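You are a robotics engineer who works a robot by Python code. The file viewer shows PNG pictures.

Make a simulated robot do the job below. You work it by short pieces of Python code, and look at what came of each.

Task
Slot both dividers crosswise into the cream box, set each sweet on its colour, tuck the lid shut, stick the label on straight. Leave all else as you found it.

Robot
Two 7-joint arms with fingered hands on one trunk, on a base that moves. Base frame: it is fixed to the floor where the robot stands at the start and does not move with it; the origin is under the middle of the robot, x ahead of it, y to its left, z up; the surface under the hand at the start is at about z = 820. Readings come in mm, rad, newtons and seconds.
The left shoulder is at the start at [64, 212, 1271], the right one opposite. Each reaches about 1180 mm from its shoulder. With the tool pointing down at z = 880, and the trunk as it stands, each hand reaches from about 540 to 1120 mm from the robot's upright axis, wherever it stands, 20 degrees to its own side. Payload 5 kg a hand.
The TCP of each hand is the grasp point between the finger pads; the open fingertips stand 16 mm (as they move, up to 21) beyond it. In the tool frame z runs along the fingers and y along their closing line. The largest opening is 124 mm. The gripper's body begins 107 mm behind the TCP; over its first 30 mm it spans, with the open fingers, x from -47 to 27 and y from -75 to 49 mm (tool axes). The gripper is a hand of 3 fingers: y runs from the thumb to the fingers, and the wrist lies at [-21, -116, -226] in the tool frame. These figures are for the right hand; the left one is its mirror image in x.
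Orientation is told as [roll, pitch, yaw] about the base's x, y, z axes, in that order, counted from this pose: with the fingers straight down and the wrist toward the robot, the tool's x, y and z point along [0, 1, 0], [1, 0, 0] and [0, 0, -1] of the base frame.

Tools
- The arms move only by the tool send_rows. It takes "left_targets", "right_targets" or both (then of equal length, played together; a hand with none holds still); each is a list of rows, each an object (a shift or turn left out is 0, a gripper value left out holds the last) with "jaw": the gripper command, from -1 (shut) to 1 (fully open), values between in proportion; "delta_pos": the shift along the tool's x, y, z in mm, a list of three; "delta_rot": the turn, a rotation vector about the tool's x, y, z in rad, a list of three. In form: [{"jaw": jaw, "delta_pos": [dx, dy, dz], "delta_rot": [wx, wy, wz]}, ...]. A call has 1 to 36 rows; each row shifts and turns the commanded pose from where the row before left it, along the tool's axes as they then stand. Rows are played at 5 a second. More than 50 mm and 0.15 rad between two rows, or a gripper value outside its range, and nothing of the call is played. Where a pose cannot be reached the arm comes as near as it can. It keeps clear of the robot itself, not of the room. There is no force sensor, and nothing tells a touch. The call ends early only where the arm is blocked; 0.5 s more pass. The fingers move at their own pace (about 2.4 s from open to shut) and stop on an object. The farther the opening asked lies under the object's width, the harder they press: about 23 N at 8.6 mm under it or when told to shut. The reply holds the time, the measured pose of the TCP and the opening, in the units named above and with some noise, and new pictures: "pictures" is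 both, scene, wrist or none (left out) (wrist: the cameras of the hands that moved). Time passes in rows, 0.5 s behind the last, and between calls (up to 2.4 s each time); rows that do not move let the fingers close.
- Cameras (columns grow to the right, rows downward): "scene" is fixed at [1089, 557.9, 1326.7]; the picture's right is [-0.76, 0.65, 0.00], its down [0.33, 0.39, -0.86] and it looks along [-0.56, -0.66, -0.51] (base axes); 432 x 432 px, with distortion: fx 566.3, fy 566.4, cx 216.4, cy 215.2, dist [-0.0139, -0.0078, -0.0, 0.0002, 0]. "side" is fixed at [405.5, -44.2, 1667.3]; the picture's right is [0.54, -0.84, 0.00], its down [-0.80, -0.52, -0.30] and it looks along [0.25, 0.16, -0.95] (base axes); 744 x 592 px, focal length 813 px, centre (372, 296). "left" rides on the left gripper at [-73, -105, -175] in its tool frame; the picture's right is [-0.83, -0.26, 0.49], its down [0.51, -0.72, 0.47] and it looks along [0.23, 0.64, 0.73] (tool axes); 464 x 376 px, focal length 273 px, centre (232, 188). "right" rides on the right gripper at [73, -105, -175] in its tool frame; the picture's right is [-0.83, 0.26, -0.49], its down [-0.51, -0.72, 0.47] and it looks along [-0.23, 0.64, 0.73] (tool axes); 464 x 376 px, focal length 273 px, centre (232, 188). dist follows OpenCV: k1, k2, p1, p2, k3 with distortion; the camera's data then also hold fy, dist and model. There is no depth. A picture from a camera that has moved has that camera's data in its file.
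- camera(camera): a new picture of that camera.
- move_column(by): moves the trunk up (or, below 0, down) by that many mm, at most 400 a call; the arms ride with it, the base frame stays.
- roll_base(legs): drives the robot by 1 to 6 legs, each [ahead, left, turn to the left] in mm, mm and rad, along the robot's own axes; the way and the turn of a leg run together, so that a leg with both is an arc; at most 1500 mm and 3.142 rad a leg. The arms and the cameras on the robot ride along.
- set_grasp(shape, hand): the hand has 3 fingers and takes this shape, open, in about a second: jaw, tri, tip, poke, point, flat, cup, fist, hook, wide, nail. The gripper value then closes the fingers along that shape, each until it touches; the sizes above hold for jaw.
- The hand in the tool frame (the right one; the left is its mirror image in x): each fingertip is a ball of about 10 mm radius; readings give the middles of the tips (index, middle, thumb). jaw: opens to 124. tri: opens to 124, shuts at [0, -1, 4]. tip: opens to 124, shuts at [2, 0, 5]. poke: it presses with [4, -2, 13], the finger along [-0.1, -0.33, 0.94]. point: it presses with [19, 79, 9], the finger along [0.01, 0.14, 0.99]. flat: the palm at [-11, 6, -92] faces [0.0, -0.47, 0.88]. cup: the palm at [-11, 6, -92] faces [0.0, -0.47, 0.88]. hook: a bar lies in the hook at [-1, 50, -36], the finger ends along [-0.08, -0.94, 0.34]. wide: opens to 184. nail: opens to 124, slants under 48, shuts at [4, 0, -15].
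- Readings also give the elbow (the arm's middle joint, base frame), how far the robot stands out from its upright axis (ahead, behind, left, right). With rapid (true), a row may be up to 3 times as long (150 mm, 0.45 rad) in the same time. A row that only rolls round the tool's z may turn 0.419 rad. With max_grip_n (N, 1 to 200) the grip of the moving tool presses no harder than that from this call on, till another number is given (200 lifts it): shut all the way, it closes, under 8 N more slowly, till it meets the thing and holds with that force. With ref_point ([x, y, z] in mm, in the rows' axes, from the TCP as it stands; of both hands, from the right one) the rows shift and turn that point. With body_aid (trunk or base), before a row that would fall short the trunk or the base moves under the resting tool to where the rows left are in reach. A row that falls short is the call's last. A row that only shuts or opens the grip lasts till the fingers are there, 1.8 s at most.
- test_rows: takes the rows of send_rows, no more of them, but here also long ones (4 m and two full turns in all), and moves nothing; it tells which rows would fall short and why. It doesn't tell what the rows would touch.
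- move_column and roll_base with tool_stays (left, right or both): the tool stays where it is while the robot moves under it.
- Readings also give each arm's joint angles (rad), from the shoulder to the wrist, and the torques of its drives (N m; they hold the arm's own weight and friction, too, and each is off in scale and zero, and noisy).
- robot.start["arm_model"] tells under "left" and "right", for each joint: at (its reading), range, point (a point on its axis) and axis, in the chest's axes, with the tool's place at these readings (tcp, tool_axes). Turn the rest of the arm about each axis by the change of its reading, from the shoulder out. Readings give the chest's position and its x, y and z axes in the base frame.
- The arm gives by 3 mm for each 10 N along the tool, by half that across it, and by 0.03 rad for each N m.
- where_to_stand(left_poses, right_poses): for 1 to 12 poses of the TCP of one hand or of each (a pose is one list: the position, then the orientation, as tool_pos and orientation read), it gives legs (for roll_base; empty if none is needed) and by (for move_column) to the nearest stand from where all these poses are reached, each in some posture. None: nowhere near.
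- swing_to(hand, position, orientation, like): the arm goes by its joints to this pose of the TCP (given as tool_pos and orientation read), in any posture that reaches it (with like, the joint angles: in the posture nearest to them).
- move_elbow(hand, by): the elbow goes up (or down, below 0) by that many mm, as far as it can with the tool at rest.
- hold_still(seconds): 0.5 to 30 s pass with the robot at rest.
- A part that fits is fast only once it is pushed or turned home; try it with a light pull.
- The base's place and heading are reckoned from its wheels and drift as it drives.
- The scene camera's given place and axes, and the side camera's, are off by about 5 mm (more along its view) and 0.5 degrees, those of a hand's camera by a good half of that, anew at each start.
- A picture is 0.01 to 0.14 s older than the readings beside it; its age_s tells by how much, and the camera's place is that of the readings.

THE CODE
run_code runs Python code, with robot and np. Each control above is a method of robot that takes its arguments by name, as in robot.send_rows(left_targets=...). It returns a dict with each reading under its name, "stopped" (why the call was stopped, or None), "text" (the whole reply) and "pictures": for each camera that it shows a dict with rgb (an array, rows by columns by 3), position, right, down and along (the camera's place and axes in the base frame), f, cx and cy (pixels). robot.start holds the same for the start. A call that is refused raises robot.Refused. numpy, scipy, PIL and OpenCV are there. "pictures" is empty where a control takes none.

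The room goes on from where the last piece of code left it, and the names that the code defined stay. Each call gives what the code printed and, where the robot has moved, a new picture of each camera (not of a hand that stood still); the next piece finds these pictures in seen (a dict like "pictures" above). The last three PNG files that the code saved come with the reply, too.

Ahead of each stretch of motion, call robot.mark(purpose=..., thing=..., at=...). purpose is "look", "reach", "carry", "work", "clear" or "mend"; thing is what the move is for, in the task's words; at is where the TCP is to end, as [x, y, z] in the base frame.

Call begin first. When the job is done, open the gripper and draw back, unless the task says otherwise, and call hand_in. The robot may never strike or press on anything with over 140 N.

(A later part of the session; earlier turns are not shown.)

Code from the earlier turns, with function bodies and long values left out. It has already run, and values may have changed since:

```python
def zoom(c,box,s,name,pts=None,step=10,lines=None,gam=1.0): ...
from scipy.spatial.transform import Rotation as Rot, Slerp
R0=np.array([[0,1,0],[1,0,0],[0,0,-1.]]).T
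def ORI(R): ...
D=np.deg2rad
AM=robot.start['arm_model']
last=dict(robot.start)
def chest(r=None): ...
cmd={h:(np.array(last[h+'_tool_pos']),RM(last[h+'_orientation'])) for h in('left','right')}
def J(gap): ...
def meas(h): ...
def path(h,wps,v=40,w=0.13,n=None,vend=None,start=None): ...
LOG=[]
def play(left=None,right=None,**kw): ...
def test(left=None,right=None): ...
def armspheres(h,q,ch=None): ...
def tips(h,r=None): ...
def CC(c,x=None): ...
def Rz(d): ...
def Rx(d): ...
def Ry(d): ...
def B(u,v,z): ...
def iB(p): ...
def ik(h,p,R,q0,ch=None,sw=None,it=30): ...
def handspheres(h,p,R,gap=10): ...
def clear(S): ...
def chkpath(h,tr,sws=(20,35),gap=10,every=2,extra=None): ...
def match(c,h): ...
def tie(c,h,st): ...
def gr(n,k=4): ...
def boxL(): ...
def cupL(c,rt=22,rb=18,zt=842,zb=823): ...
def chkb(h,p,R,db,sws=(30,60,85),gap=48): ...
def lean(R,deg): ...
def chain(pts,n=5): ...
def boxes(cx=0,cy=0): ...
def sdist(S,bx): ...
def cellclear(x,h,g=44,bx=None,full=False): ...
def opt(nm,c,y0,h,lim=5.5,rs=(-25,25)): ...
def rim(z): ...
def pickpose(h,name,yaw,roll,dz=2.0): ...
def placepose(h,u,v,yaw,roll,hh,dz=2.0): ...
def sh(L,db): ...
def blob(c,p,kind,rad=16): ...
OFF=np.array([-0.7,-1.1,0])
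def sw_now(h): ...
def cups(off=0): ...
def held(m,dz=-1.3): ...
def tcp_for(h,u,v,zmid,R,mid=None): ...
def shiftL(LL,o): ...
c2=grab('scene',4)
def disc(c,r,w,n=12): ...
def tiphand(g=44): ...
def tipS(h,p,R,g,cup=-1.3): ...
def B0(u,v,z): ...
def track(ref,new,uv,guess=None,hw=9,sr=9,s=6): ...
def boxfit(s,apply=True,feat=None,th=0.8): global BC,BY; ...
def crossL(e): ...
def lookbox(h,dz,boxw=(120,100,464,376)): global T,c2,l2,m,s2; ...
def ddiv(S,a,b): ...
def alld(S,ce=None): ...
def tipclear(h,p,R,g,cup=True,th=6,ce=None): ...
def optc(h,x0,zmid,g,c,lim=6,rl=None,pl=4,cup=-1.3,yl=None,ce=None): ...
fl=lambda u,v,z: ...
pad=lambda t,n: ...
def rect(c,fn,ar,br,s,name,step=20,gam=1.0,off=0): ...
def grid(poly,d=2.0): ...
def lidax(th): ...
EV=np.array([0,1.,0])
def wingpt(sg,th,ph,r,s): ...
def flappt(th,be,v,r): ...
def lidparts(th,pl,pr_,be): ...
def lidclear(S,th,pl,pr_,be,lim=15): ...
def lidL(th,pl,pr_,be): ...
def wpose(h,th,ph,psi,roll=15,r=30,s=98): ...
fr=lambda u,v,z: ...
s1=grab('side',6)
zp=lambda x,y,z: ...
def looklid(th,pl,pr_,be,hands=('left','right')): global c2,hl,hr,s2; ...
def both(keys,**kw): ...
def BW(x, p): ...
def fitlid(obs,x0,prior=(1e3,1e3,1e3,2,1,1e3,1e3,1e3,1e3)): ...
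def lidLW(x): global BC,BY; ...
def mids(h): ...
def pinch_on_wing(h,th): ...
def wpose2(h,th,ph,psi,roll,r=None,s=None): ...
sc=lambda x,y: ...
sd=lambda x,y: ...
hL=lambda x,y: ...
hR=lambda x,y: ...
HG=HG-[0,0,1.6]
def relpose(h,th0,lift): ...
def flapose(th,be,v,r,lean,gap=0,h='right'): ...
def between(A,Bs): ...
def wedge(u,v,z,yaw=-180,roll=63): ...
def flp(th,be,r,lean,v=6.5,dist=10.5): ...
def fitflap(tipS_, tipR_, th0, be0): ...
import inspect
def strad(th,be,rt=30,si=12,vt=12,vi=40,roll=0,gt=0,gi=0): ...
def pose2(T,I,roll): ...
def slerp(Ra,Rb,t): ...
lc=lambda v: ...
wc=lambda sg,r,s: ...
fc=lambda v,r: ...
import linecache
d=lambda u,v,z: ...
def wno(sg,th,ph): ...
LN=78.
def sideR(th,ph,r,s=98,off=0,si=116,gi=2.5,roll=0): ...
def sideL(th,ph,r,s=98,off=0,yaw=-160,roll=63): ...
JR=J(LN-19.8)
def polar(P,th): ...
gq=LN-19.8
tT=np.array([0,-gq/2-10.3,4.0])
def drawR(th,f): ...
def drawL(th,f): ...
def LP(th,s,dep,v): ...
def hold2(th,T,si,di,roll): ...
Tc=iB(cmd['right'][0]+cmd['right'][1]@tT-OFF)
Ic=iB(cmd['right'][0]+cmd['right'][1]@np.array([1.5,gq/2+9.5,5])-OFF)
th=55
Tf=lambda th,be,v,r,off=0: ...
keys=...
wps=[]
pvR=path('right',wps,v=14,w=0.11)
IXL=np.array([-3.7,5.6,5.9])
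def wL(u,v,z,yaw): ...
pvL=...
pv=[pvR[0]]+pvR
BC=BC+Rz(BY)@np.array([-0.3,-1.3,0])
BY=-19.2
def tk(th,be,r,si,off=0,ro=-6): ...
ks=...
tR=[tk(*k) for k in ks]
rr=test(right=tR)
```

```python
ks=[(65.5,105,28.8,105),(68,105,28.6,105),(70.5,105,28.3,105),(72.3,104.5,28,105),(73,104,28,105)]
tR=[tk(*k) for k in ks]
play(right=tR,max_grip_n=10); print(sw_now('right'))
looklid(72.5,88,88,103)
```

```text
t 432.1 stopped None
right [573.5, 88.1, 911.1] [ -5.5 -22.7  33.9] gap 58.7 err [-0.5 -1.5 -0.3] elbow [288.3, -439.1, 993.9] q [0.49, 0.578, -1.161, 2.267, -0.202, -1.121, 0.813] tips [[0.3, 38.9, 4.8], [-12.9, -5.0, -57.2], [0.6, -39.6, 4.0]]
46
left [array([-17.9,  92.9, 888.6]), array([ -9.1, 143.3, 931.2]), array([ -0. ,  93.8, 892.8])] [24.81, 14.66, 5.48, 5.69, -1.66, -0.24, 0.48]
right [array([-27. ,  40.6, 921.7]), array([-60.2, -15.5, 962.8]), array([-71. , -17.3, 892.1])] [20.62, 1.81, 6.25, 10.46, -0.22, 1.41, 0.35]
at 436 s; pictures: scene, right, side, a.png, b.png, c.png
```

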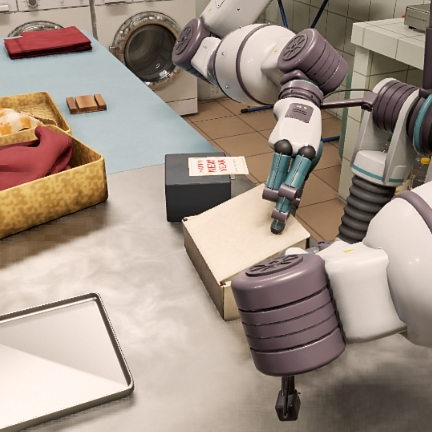

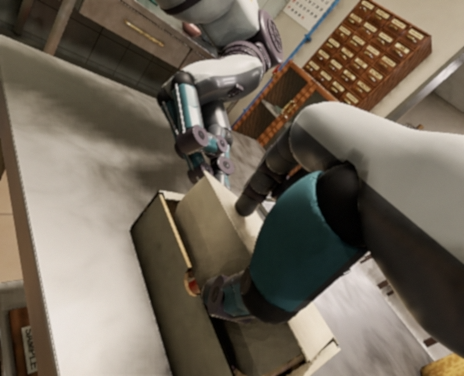

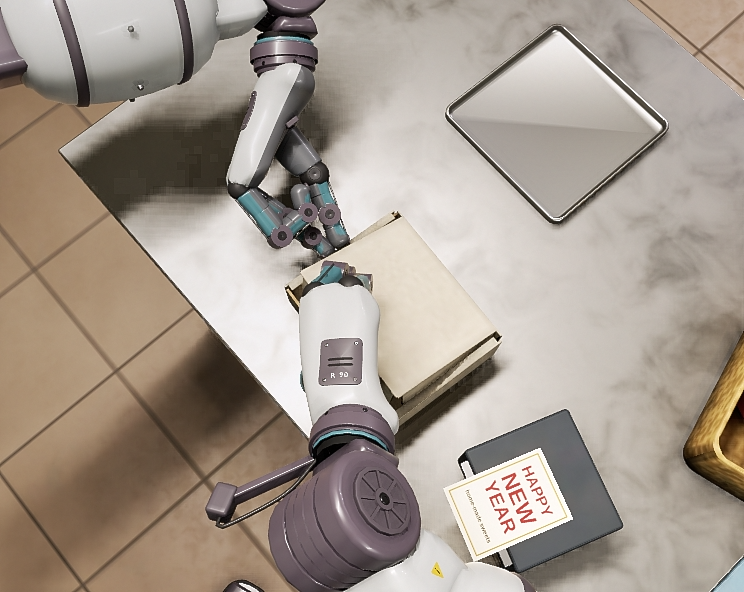

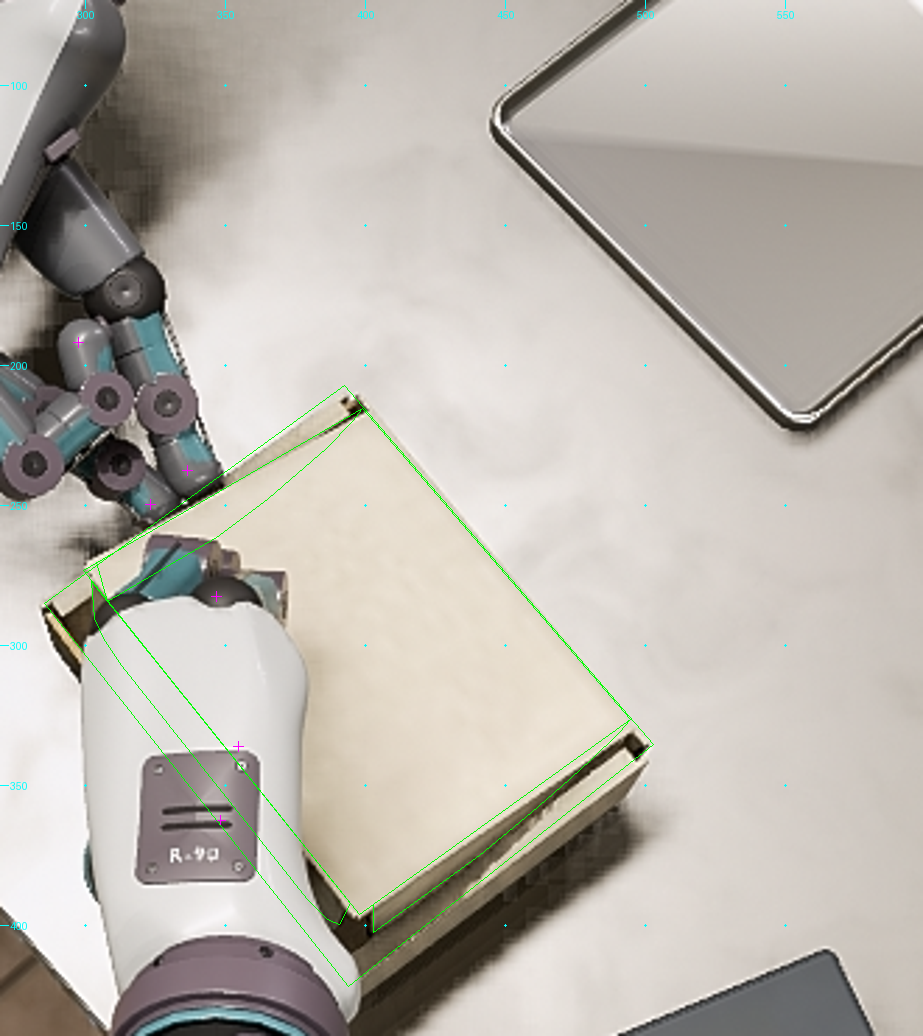

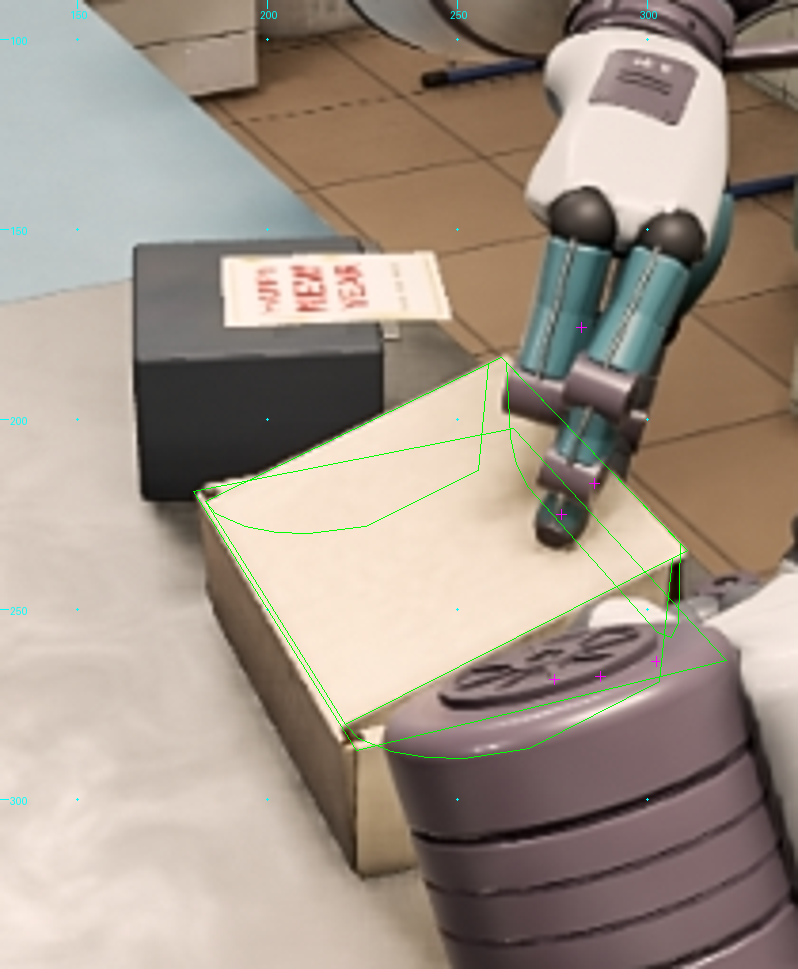

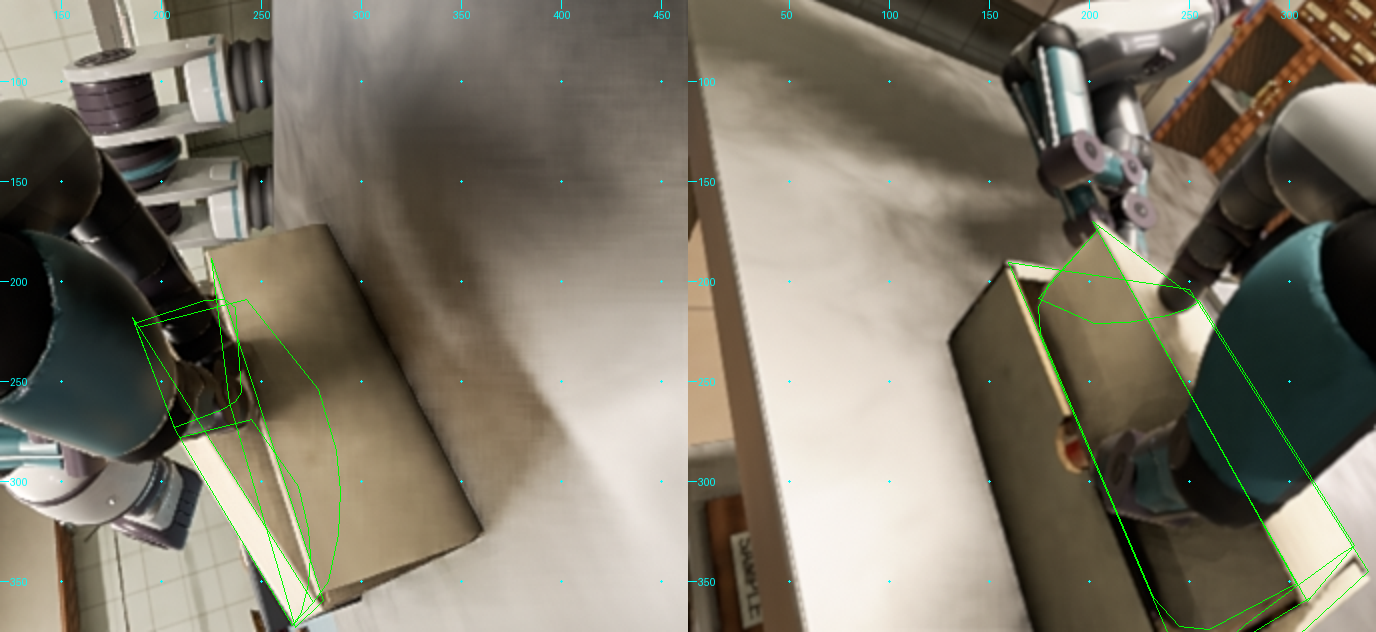

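```python
def pr(th,si,dz,zT,vI=42,ro=-6,yaw=None):
    I=LP(th,si,-10.3,vI)+np.array([0,0,dz]); hz=np.sqrt(LN**2-(I[2]-zT)**2); a=D(yaw)
    T=np.array([I[0]-hz*np.cos(a),I[1]-hz*np.sin(a),zT]); return (*pose2(T,I,ro)[:2],JR),T
ks=[(73.5,105,0,892.5,51),(75.5,104.5,0,893.5,47.5),(78.5,104,0,894.5,46),(82,103,0,895,45),(85.5,102,0,895,45),(88.3,101.3,0,895,45),(90,101,0,895,45),(90,101,-2.5,893,45),(90,101,-5,890.5,45)]
tR=[]
for th_,si,dz,zT,yw in ks:
    w,T=pr(th_,si,dz,zT,yaw=yw); tR.append(w); print(np.round(T),lidclear(tipS('right',w[0],w[1],gq,None),th_,88,88,98,10))
chkpath('right',tR,sws=(35,45),gap=58)
print(between(tipS('right',*tR[-1][:2],gq,None),tipS('left',*meas('left'),0,None)))
rr=test(right=tR)
if 'every row' in rr['text']:
    robot.mark(purpose='work',thing='lid',at=tR[-1][0].tolist())
    play(right=tR,max_grip_n=10); print(sw_now('right'))
    looklid(90,88,88,88)
```

```text
[-74. -15. 892.] {'lid': -0.3, 'flap': 0.2, 'walls': 3.2}
[-80. -13. 894.] {'lid': -0.3, 'flap': 5.9, 'walls': 6.5}
[-83. -13. 894.] {'lid': -0.3, 'flap': 9.9, 'walls': 9.7}
[-86. -13. 895.] {'lid': -0.4}
[-87. -13. 895.] {'lid': -0.4}
[-87. -13. 895.] {'lid': -0.4}
[-87. -13. 895.] {'lid': -0.5}
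[-87. -13. 893.] {'lid': -2.9}
[-87. -13. 890.] {'lid': -5.4, 'walls': 9.8}
right sw 35 arm {'table': 79, 'disp': 58} e 0.0
right sw 45 arm {'disp': 71} e 0.0
right hand {'table': 56, 'walls': 5}
25
every row is in reach
right fingertips at the last pose, as now bent (base frame): [[602.0, 110.0, 886.0], [567.0, 87.0, 951.0], [530.0, 78.0, 890.0]]
t 440.8 stopped None
right [566.7, 94.6, 894.5] [-6.1  1.6 24.9] gap 56.4 err [ 0.2 -0.3  1.6] elbow [341.2, -348.5, 975.8] q [0.571, 0.37, -1.086, 2.164, 0.108, -1.614, 0.717] tips [[-0.2, 37.5, 5.0], [-12.9, -5.0, -57.2], [-0.1, -40.3, 4.6]]
39
left [array([-18. ,  92.5, 888.6]), array([ -9.3, 143. , 931.2]), array([ -0.1,  93.4, 892.8])] [24.71, 15.0, 5.36, 5.33, -1.8, -0.05, 0.52]
right [array([-31.1,  39.9, 888.5]), array([-56.1,   7.2, 952.9]), array([-87. , -14.1, 891.1])] [21.23, -0.87, 4.81, 7.43, 0.31, 0.33, 0.27]
at 445 s; pictures: scene, right, side, a.png, b.png, c.png
```

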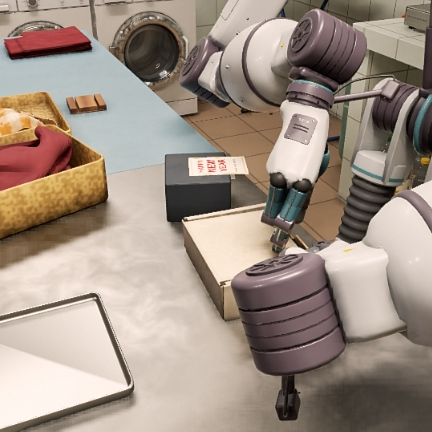

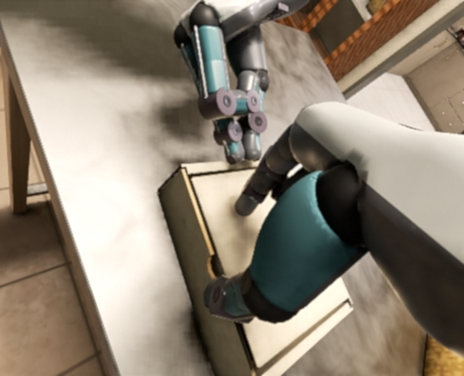

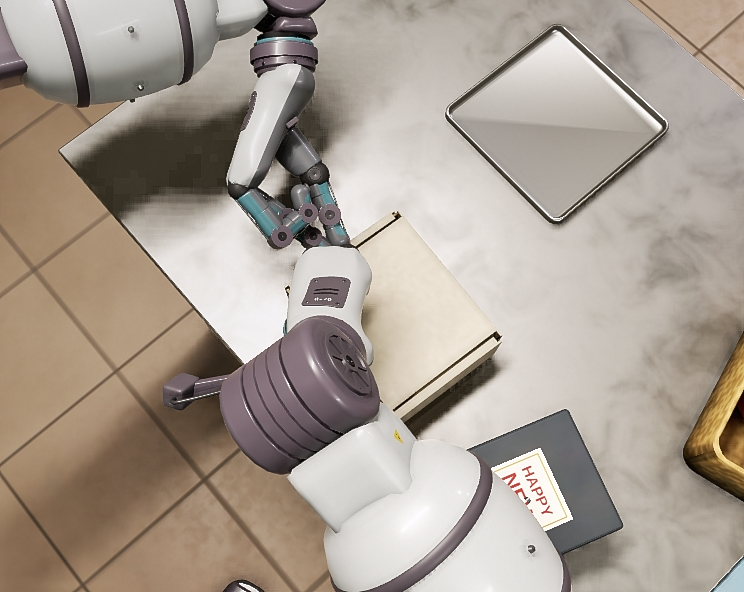

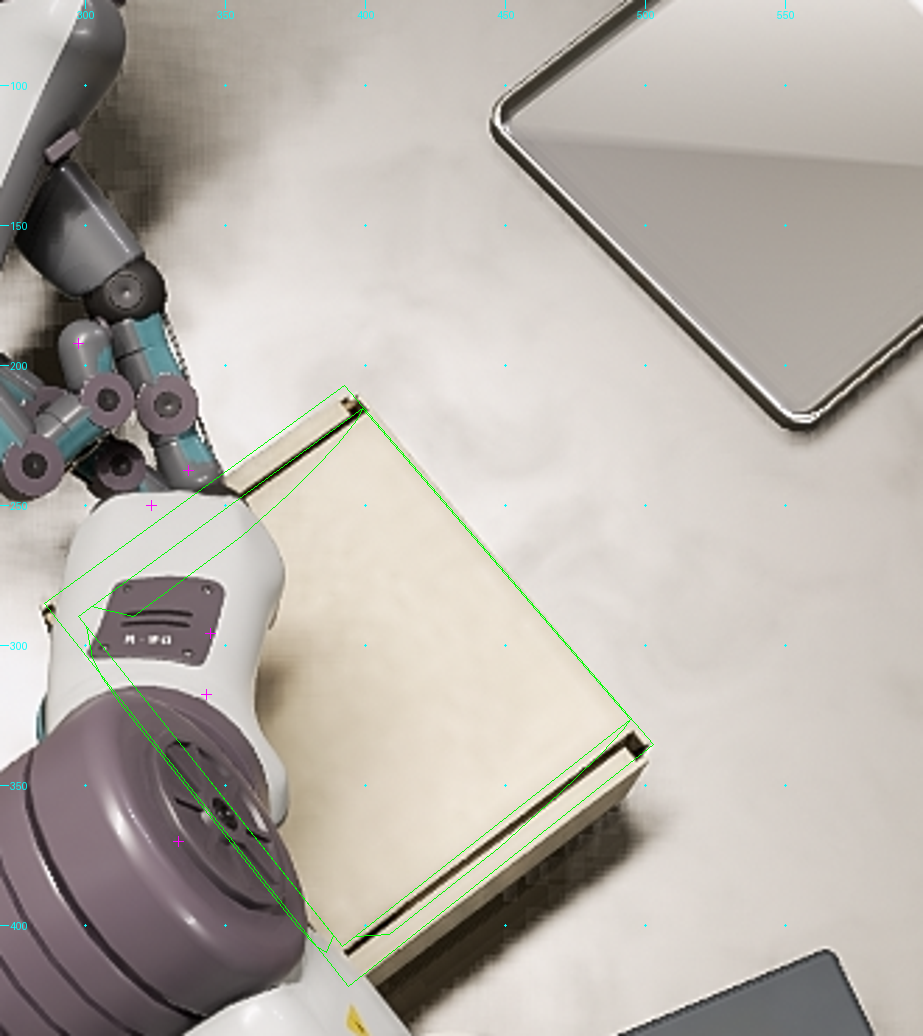

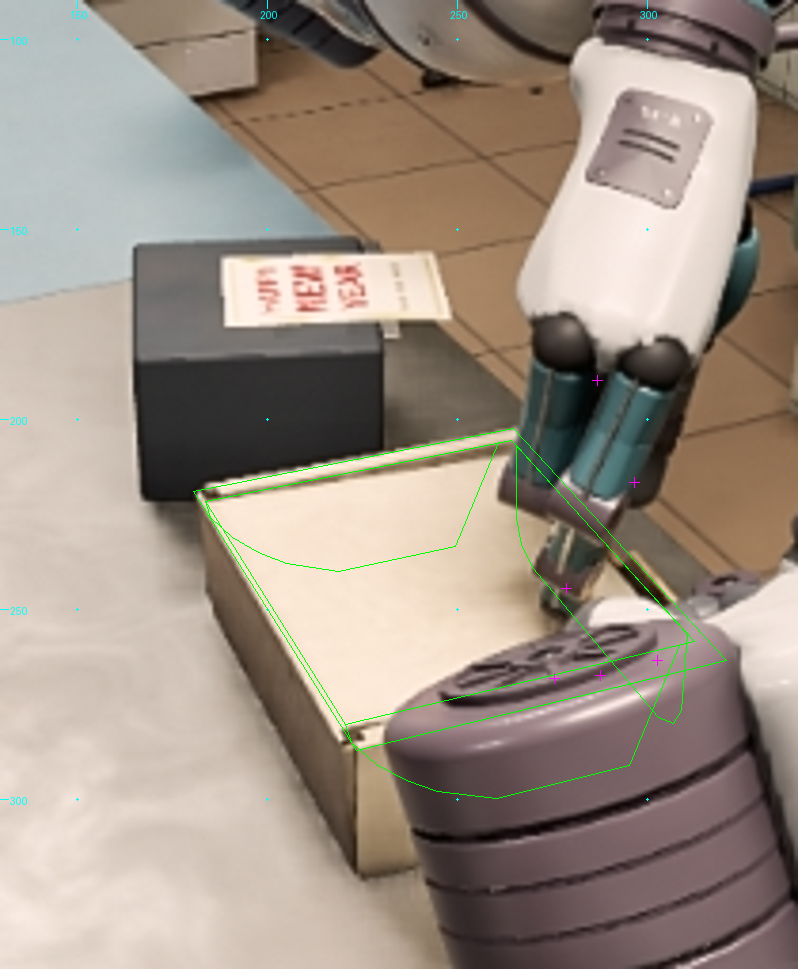

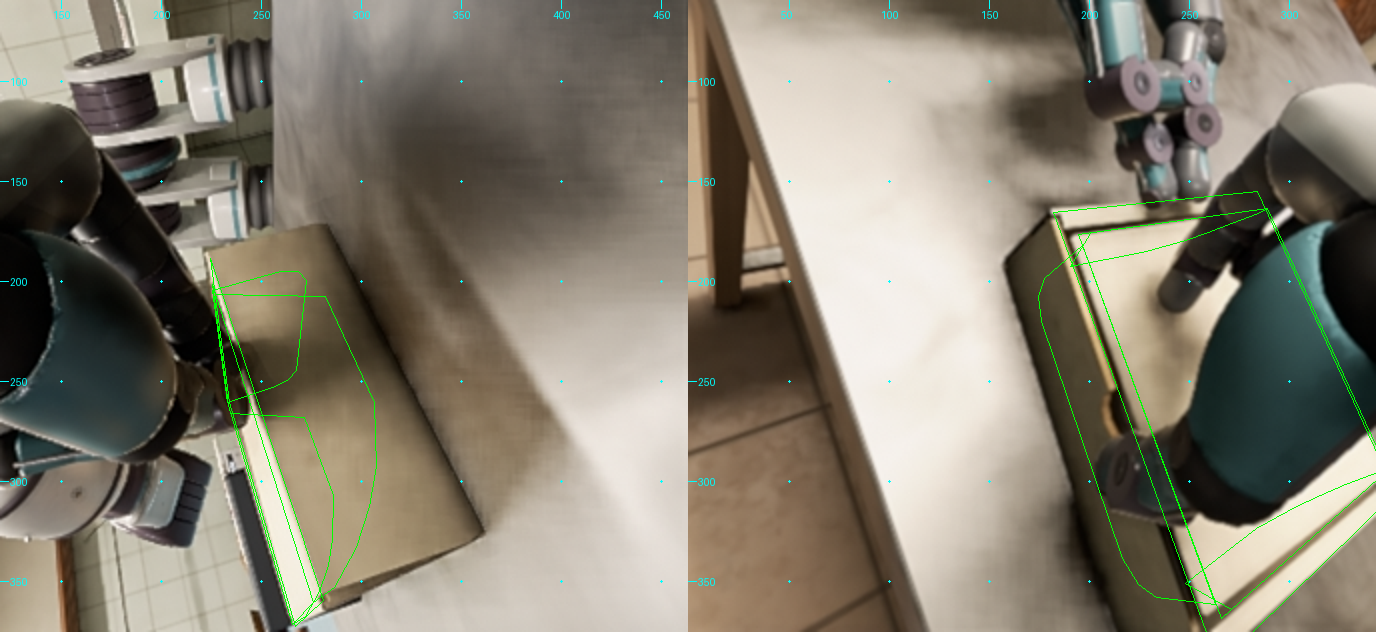

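```python
print(last['stands out'],last['robot x, y, heading'],last['chest position'],last['trunk travel left (down, up)'])
LU=np.array([np.cos(D(-35)),np.sin(D(-35)),0]); LV=np.array([-LU[1],LU[0],0]); LE=np.array([471.7,-98.9,894.5])
fn=lambda a,b:LE+a*LU+b*LV
rect(CC(s1),fn,(-30,150),(80,-80),5,'a.png',step=10)
rect(CC(c2),fn,(-30,150),(80,-80),5,'b.png',step=10)
zoom(CC(c2),(155,140,270,230),8,'c.png',step=10)
```

```text
[737.0, 260.0, 588.0, 440.0] [120.8, 7.7, 0.005] [103.9, 8.5, 1380.9] [-563.0, 0.0]
at 445 s; pictures: a.png, b.png, c.png
```

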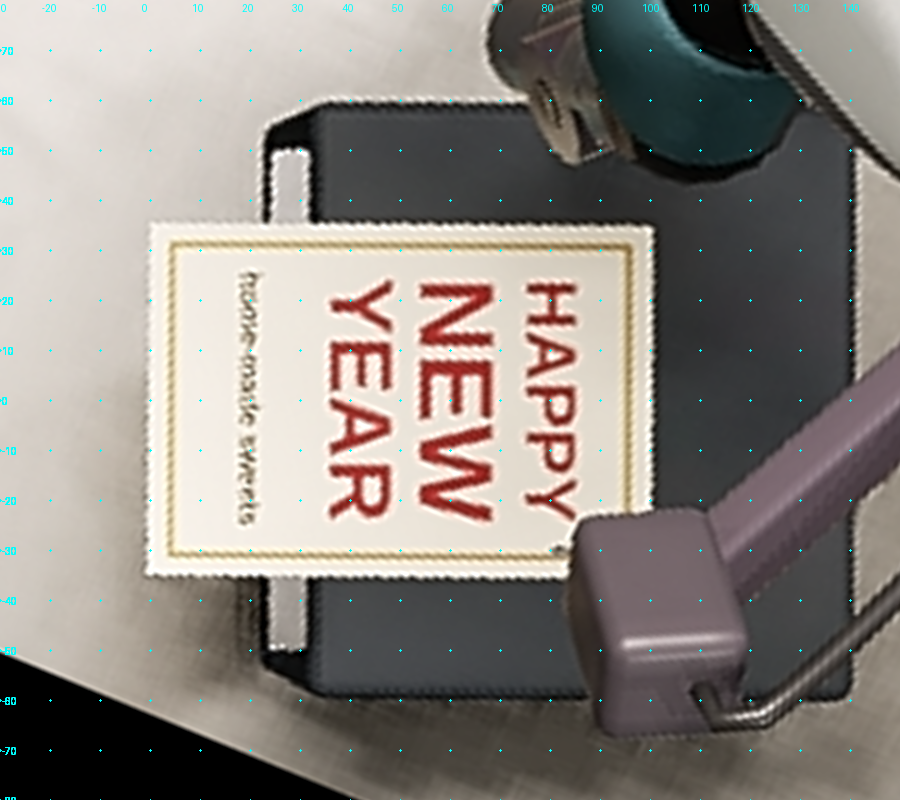

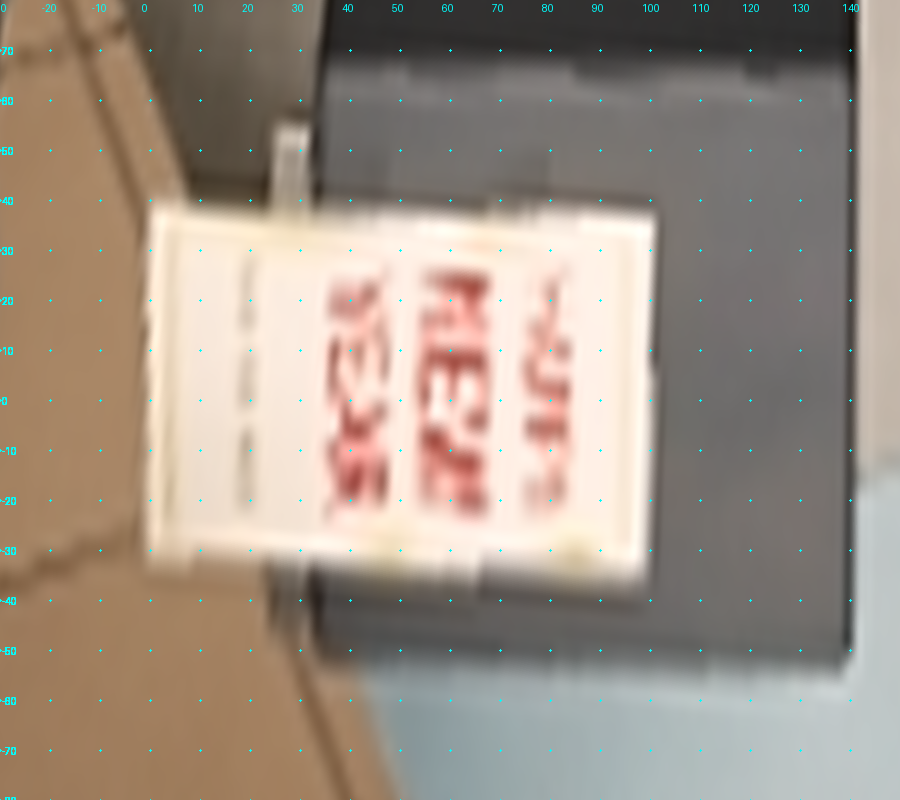

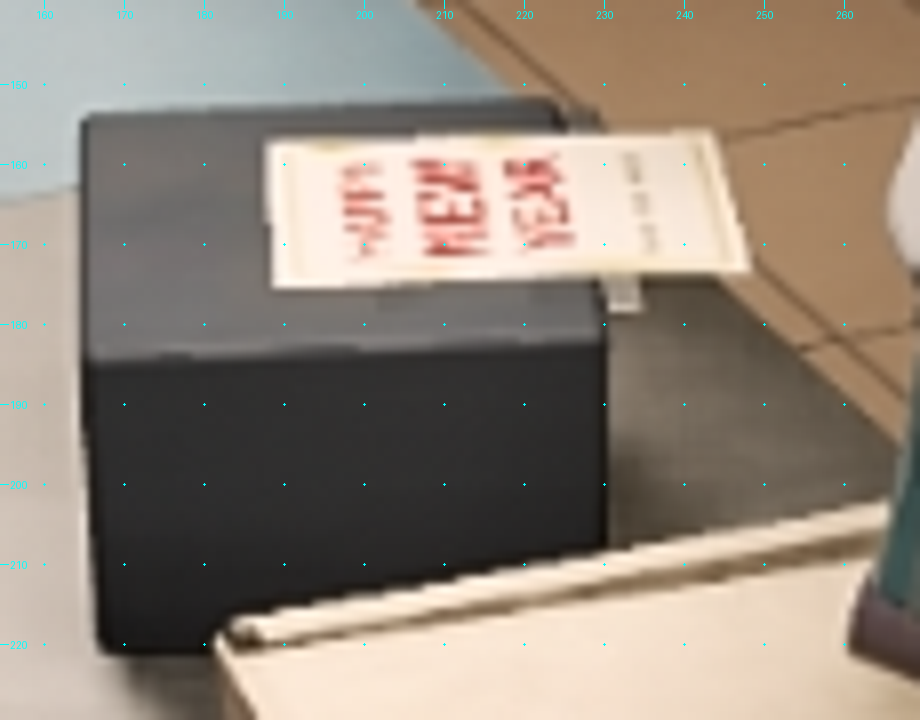

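```python
def Rlab(head,psi,tilt,up):
    # head: heading of the label's up; psi: fingers' heading relative to it; tilt: far end down; up=+1 index on top
    z=np.array([np.cos(D(psi)),np.sin(D(psi)),0]); y=np.array([0,0,up*1.]); R=np.c_[np.cross(y,z),y,z]
    return Rz(head)@Ry(tilt)@R
print(Ry(20)@np.array([1,0,0]))
pk=LE+11*LU+np.array([0,0,-0.7]); pl_=B(-35,0,882+33)
rng=np.random.default_rng(0)
def sols(h,p,R,ch,sw):
    out=[]; rg=np.array(AM[h]['range'])
    for q5,q6,q7 in((0,-1,0),(0,1,0),(1.5,1,2),(-1.5,1,-2),(1.5,-1,-2),(-1.5,-1,2),(2.3,1,-1),(-2.3,1,1),(0,-1,2.5),(0,-1,-2.5)):
        q0=np.array(last[h+'_joint angles']); q0[4:]=q5,q6,q7
        q,e=ik(h,p,R,q0,ch,sw,60)
        if e<1 and not any(np.abs(q-o).max()<0.1 for o in out): out.append(q)
    return out
import time; t0=time.time()
for h in('left','right'):
  for up in(1,-1):
    for psi in((0,-35) if h=='left' else (20,50)):
      for db in(0,-120):
        c=chest(); ch=(c[0]+np.array([db,0,0]),c[1])
        Ra,Rb=Rlab(-35,psi,0,up),Rlab(BY,psi,22,up); o=[]
        for q in sols(h,pk-4.5*Ra[:,2],Ra,ch,55):
            q2,e=ik(h,pl_-4.5*Rb[:,2],Rb,q,ch,55,80)
            o.append((np.round(q[3:],1).tolist(),np.round(q2[3:],1).tolist(),round(e),min(clear(armspheres(h,q,ch))[k] for k in('table','disp','walls'))))
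        print(h,up,psi,db,o)
print(time.time()-t0)
```

```text
[ 0.9  0.  -0.3]
left 1 0 0 [([1.7, -2.1, -1.4, 2.3], [2.1, -1.8, -0.8, 2.1], 0, 46), ([1.7, 1.1, 1.4, -0.9], [2.1, 1.3, 0.8, -1.0], 0, 46)]
left 1 0 -120 [([1.6, -2.1, -1.2, 2.5], [1.9, -1.7, -0.7, 2.2], 0, 46), ([1.6, 1.0, 1.2, -0.6], [1.9, 1.4, 0.7, -0.9], 0, 46)]
left 1 -35 0 [([1.6, 0.3, 1.0, 0.2], [1.9, 0.0, 0.6, 0.7], 0, -28), ([1.6, -2.9, -1.0, -3.0], [1.9, -2.9, -0.6, -2.4], 94, -28)]
left 1 -35 -120 [([1.4, 0.2, 1.1, 0.4], [1.7, 0.1, 0.6, 0.8], 0, -28)]
left -1 0 0 [([2.3, -0.4, -1.3, -1.8], [2.4, 0.3, -1.5, -2.2], 0, 143), ([2.3, 2.8, 1.3, 1.3], [2.4, 2.9, 1.5, 1.0], 202, 143)]
left -1 0 -120 [([2.1, -0.2, -1.1, -2.1], [2.1, 0.4, -1.4, -2.4], 0, 143)]
left -1 -35 0 [([2.2, -2.7, 0.7, 0.1], [2.3, -2.2, 1.2, 0.0], 0, 118)]
left -1 -35 -120 [([2.0, -2.4, 0.7, -0.2], [2.0, -2.1, 1.2, -0.1], 0, 118), ([2.0, 0.8, -0.7, 3.0], [2.0, 1.1, -1.2, 3.0], 17, 118)]
right 1 20 0 []
right 1 20 -120 [([1.7, -1.8, -1.8, 1.9], [1.7, -1.3, -1.5, 1.9], 0, 63), ([1.7, 1.3, 1.8, -1.2], [1.7, 1.8, 1.5, -1.2], 0, 63)]
right 1 50 0 [([1.8, -2.4, -1.3, 2.5], [1.9, -1.7, -1.1, 2.4], 0, 27), ([1.8, 0.8, 1.3, -0.7], [1.9, 1.4, 1.1, -0.8], 0, 27)]
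right 1 50 -120 [([1.7, -2.3, -1.2, 2.6], [1.7, -1.7, -0.9, 2.5], 0, 27), ([1.7, 0.9, 1.2, -0.6], [1.7, 1.4, 0.9, -0.6], 0, 27)]
right -1 20 0 [([2.3, -0.4, -2.0, -1.3], [2.2, 0.2, -1.7, -1.5], 0, 111), ([2.3, 2.7, 2.0, 1.9], [2.3, 2.9, 1.7, 1.6], 180, 111)]
right -1 20 -120 [([2.2, -0.4, -1.7, -1.5], [2.0, 0.3, -1.5, -1.7], 0, 133), ([2.2, 2.8, 1.7, 1.6], [2.1, 2.9, 1.6, 1.5], 218, 133)]
right -1 50 0 [([2.4, -0.6, -1.1, -1.8], [2.3, 0.3, -1.1, -2.1], 0, 130), ([2.4, 2.6, 1.1, 1.3], [2.4, 2.9, 1.2, 1.1], 210, 130)]
right -1 50 -120 [([2.3, -0.3, -1.0, -2.1], [2.0, 0.5, -1.1, -2.3], 0, 130), ([2.3, 2.9, 1.0, 1.1], [2.2, 2.9, 1.2, 0.9], 279, 130)]
20.038600206375122
at 445 s; pictures: none, as the robot has not moved
```

```python
for h in('right','left'):
    seen_=set()
    for L_ in LOG:
        if h+'_finger_gap' in L_ and L_[h+'_finger_gap']<12:
            k=(L_[h+'_shape'],round(L_[h+'_finger_gap']))
            if k not in seen_: seen_.add(k); print(h,L_['t'],k,L_[h+'_fingertips'])
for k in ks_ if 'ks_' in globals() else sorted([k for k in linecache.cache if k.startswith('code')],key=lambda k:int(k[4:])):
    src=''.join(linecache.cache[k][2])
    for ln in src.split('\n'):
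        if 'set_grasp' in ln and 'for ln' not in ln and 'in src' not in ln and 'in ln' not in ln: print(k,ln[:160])
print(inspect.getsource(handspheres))
```

```text
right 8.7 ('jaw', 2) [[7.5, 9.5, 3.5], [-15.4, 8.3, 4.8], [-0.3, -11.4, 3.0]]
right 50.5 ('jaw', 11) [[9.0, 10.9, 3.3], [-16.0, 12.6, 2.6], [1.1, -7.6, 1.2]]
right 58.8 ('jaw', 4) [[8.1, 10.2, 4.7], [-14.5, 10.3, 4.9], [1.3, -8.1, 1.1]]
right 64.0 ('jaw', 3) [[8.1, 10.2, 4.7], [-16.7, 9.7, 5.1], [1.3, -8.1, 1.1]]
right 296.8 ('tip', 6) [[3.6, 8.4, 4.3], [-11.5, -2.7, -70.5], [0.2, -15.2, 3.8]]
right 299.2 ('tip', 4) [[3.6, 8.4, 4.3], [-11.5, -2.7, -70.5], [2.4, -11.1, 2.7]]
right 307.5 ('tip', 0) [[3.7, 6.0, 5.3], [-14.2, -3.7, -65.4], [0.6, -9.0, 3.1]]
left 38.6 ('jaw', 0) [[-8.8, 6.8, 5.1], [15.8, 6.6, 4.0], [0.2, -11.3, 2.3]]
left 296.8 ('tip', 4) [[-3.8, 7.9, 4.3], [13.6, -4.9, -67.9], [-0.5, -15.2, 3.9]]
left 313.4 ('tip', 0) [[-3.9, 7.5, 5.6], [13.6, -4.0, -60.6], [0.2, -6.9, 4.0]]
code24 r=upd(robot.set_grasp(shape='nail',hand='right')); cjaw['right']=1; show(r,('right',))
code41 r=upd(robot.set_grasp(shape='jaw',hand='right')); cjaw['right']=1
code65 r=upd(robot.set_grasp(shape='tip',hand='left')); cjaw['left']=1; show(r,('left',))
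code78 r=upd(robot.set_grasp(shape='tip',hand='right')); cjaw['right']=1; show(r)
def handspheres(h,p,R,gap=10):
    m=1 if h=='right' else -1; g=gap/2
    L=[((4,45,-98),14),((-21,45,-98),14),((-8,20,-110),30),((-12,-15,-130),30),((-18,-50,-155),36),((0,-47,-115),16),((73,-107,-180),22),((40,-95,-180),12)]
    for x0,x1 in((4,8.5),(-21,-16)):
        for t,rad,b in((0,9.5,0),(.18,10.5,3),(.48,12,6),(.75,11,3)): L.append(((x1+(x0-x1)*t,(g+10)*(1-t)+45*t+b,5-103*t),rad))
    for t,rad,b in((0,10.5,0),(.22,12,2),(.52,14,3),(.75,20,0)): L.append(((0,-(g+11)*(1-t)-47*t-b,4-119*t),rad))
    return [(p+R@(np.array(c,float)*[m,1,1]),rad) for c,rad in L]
at 445 s; pictures: none, as the robot has not moved
```

```python
RP=Rz(BY)@Rz(82)@Ry(-12)@R0      # waiting / pressing attitude
print(np.rad2deg(ORI(RP)),RP[:,2])
p,R=cmd['right']; W=B(105,-105,985)+OFF
tr=path('right',[(p+d(0,0,7),R,None,3),(p+d(0,0,22),R,None,8),(p+d(20,-25,62),slerp(R,RP,.2),J(50),26),(B(55,-70,980)+OFF,slerp(R,RP,.7),J(24)),(W,RP,J(24))],v=38)
print(len(tr)); chkpath('right',tr,sws=(40,60),gap=58)
print(min(between(tipS('right',p_,R_,58,None),tipS('left',*meas('left'),0,None)) for p_,R_,j in tr))
rr=test(right=tr)
if 'every row' in rr['text']:
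    robot.mark(purpose='clear',thing='lid',at=W.tolist())
    play(right=tr,max_grip_n=10); print(sw_now('right'))
    looklid(90,88,88,88)
```

```text
[  0.  -12.   62.8] [ 0.1  0.2 -1. ]
13
right sw 40 arm {'disp': 64} e 0.0
right sw 60 arm {} e 0.0
right hand {'table': 57, 'lid': -11, 'walls': 5}
25
every row is in reach
right fingertips at the last pose, as now bent (base frame): [[700.0, -38.0, 988.0], [686.0, -93.0, 1039.0], [664.0, -107.0, 972.0]]
t 450.2 stopped None
right [683.5, -73.1, 984.1] [ -0.1 -12.3  63.1] gap 23.4 err [ 1.8 -1.2 -0.9] elbow [333.6, -545.2, 1118.7] q [0.709, 0.859, -0.812, 2.04, 1.215, -0.915, -0.258] tips [[2.1, 20.1, 5.3], [-13.1, -3.7, -57.1], [-0.8, -23.2, 2.9]]
64
left [array([-17.7,  92.6, 888.6]), array([ -9. , 143.1, 931.2]), array([  0.2,  93.5, 892.8])] [25.7, 14.96, 5.39, 5.17, -1.84, -0.2, 0.54]
right [array([107.8, -84.7, 983.2]), array([ 117.8, -122.9, 1039.1]), array([ 104.9, -127.5,  976.3])] [29.26, 10.62, 12.74, 6.59, 1.05, 1.73, 0.42]
at 455 s; pictures: scene, right, side, a.png, b.png, c.png
```

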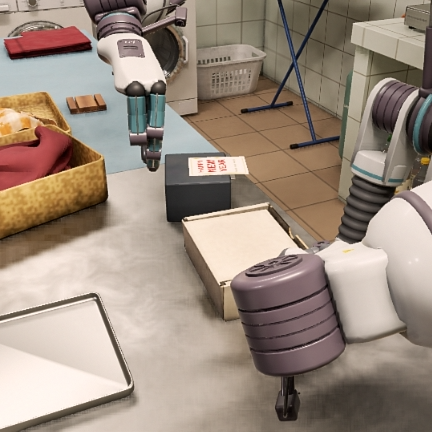

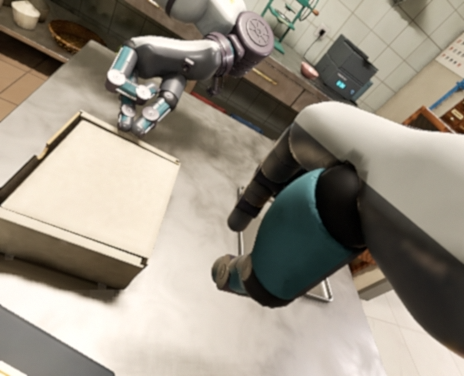

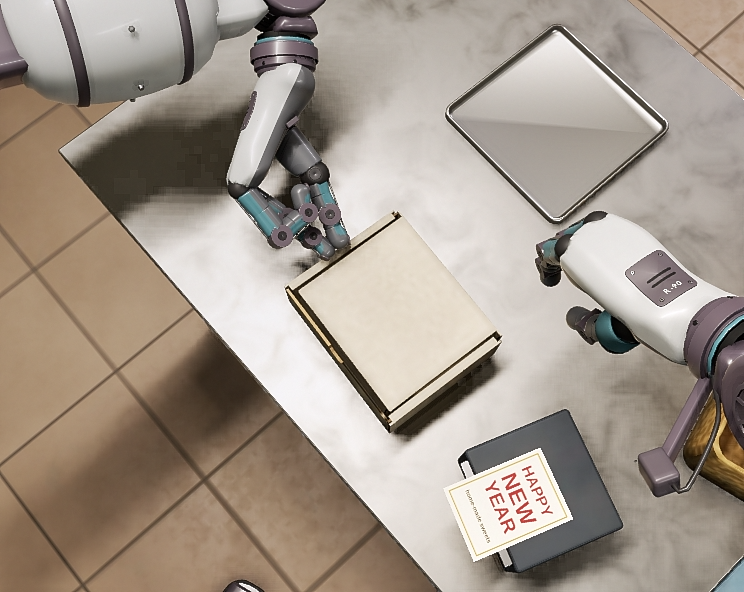

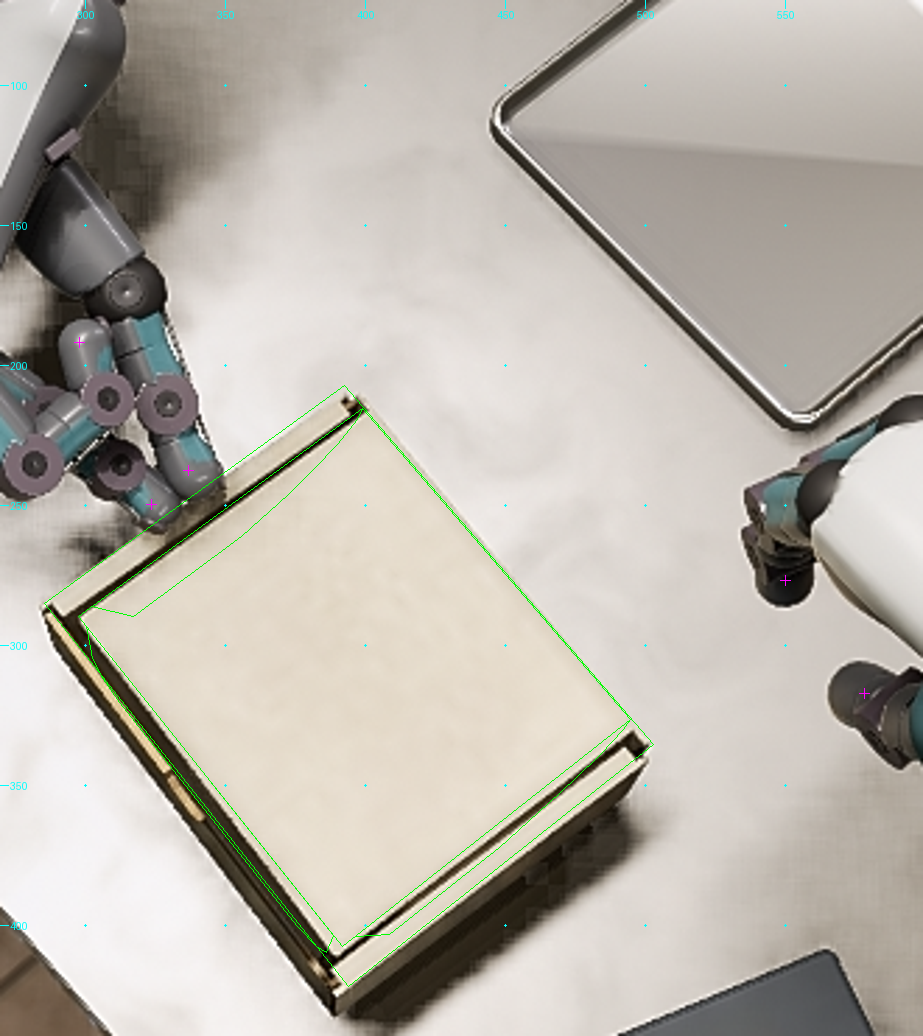

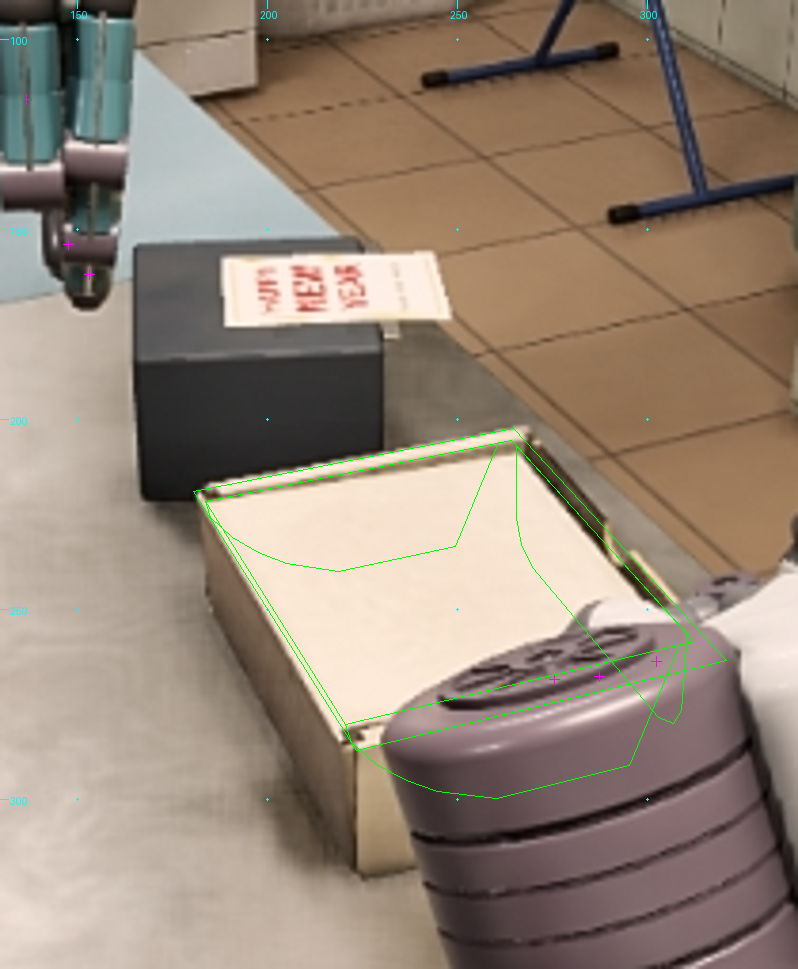

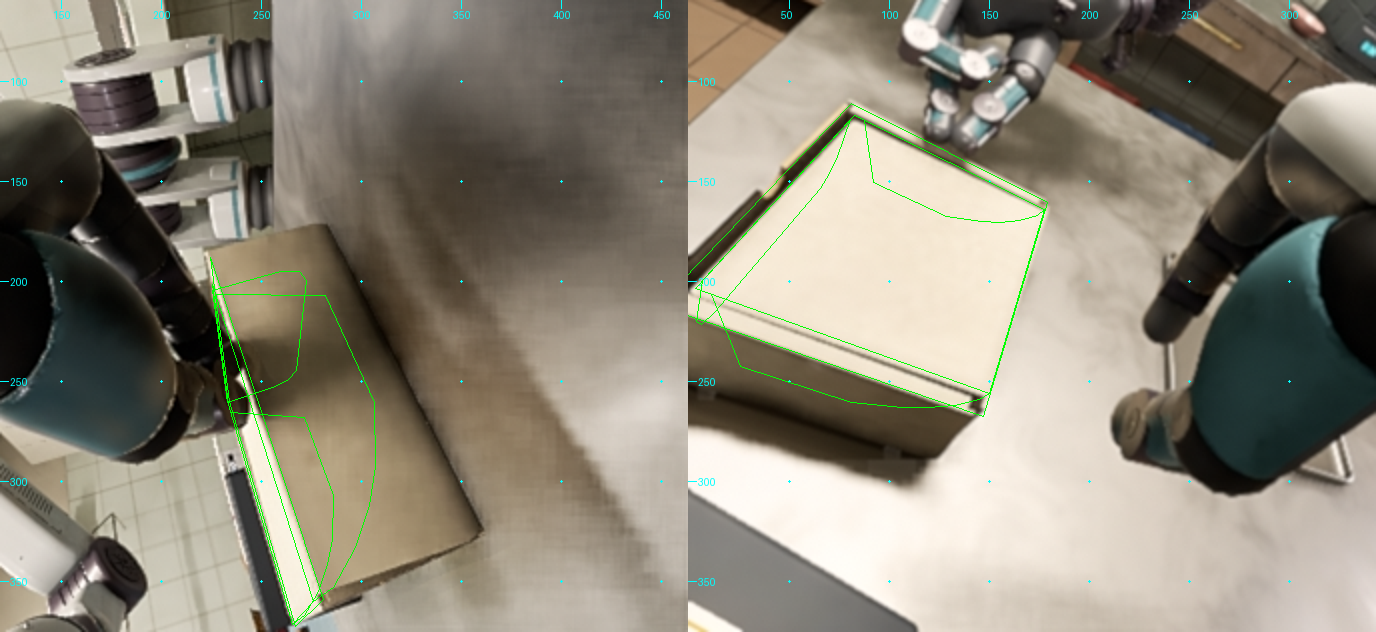

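```python
NP=np.array([-0.2,0.977,0.07]); NP/=np.linalg.norm(NP)          # pinch normal (thumb->index) in the left tool frame
AL=Rot.align_vectors([[0,1,0]],[NP])[0].as_matrix()
PM=np.array([-1.8,0.4,4.9])                                        # pinch point in the tool frame
def lpose(P,head,tilt,psi):
    R=Rlab(head,psi,tilt,-1)@AL; return P+OFF-R@PM,R
LE=np.array([471.5,-98.7,893.8])
PK=LE+11*LU
for psi in(-20,-32):
    p,R=cmd['left']; g0=lpose(PK,-35,0,psi); pre=lpose(PK-40*LU+[0,0,1],-35,0,psi)
    tr=path('left',[(p+d(0,2,14),R,None,8),(p+d(-22,6,42),slerp(R,pre[1],.1),J(6),25),(B(-125,25,950),slerp(R,pre[1],.62),J(24)),(pre[0]-22*LU+[0,25,16],slerp(R,pre[1],.95),J(26)),(pre[0],pre[1],J(26),18)],v=38)
    print(psi,len(tr),np.rad2deg(ORI(pre[1])))
    print([lidclear(tipS('left',p_,R_,max(0,(j+1)*62),None),91,88,88,88,30) for p_,R_,j in tr])
    rest=[(*g0,J(26)),(*lpose(PK+[0,0,50],-35,22,psi),-1),(*lpose(B(-35,0,915),BY,22,psi),-1)]
    rr=test(left=tr+rest)
    q=np.array(last['left_joint angles'])
    for i,(p_,R_,j) in enumerate(tr+rest):
        q,e=ik('left',p_,R_,q,None,72,60)
        if i%4==0 or i>=len(tr)-1: print(i,round(e),np.round(q,2),min(clear(armspheres('left',q))[k] for k in('table','disp','walls')))
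```

```text
-20 19 [  70.7   77.8 -164.3]
[{'wl': 5.1, 'lid': 5.1, 'walls': -2.9}, {'wl': 8.5, 'lid': 8.5, 'walls': 2.8}, {'wl': 18.3, 'lid': 18.3, 'walls': 14.8}, {}, {}, {}, {}, {}, {}, {}, {}, {}, {}, {}, {}, {}, {}, {}, {}]
every row is in reach
left fingertips at the last pose, as now bent (base frame): [[581.0, 74.0, 909.0], [536.0, 99.0, 950.0], [587.0, 71.0, 925.0]]
0 0 [ 0.9  0.7 -1.1  1.3 -1.   1.9 -0.1] 124
4 0 [ 0.8  0.9 -0.9  1.6 -1.1  1.7 -0.1] 191
8 0 [ 0.4  1.  -0.6  2.1 -1.4  1.3 -0.1] 204
12 0 [ 0.2  1.  -0.9  2.5 -2.2  0.8  0.2] 207
16 110 [ 0.8  0.8 -1.8  2.4 -2.9  0.8  1.1] 183
18 122 [ 0.8  0.8 -1.8  2.4 -2.9  0.8  1.1] 169
19 91 [ 0.9  0.7 -1.8  2.3 -2.9  0.8  1.1] 144
20 0 [ 1.   0.7 -1.6  2.4 -2.4  1.1  1. ] 188
21 0 [ 0.6  1.  -1.1  2.3 -2.3  1.1  0.7] 174
-32 19 [  70.7   77.8 -176.3]
[{'wl': 5.1, 'lid': 5.1, 'walls': -2.9}, {'wl': 8.4, 'lid': 8.4, 'walls': 2.7}, {'wl': 17.9, 'lid': 17.9, 'walls': 14.3}, {}, {}, {}, {}, {}, {}, {}, {}, {}, {}, {}, {}, {}, {}, {}, {}]
every row is in reach
left fingertips at the last pose, as now bent (base frame): [[581.0, 74.0, 909.0], [543.0, 111.0, 948.0], [587.0, 71.0, 925.0]]
0 0 [ 0.9  0.7 -1.1  1.3 -1.   1.9 -0.1] 124
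4 0 [ 0.8  0.8 -1.   1.6 -1.1  1.8 -0.1] 188
8 0 [ 0.4  1.  -0.7  2.1 -1.4  1.3 -0.2] 198
12 0 [ 0.2  1.  -0.8  2.4 -1.9  0.9 -0.1] 197
16 0 [ 0.7  0.9 -1.5  2.4 -2.7  0.6  0.5] 158
18 0 [ 0.7  0.8 -1.6  2.3 -2.8  0.6  0.6] 145
19 0 [ 0.8  0.8 -1.6  2.3 -2.7  0.6  0.6] 132
20 0 [ 1.   0.7 -1.5  2.3 -2.2  1.   0.6] 182
21 0 [ 0.6  1.  -1.   2.2 -2.   1.   0.3] 160
at 458 s; pictures: scene, side
```

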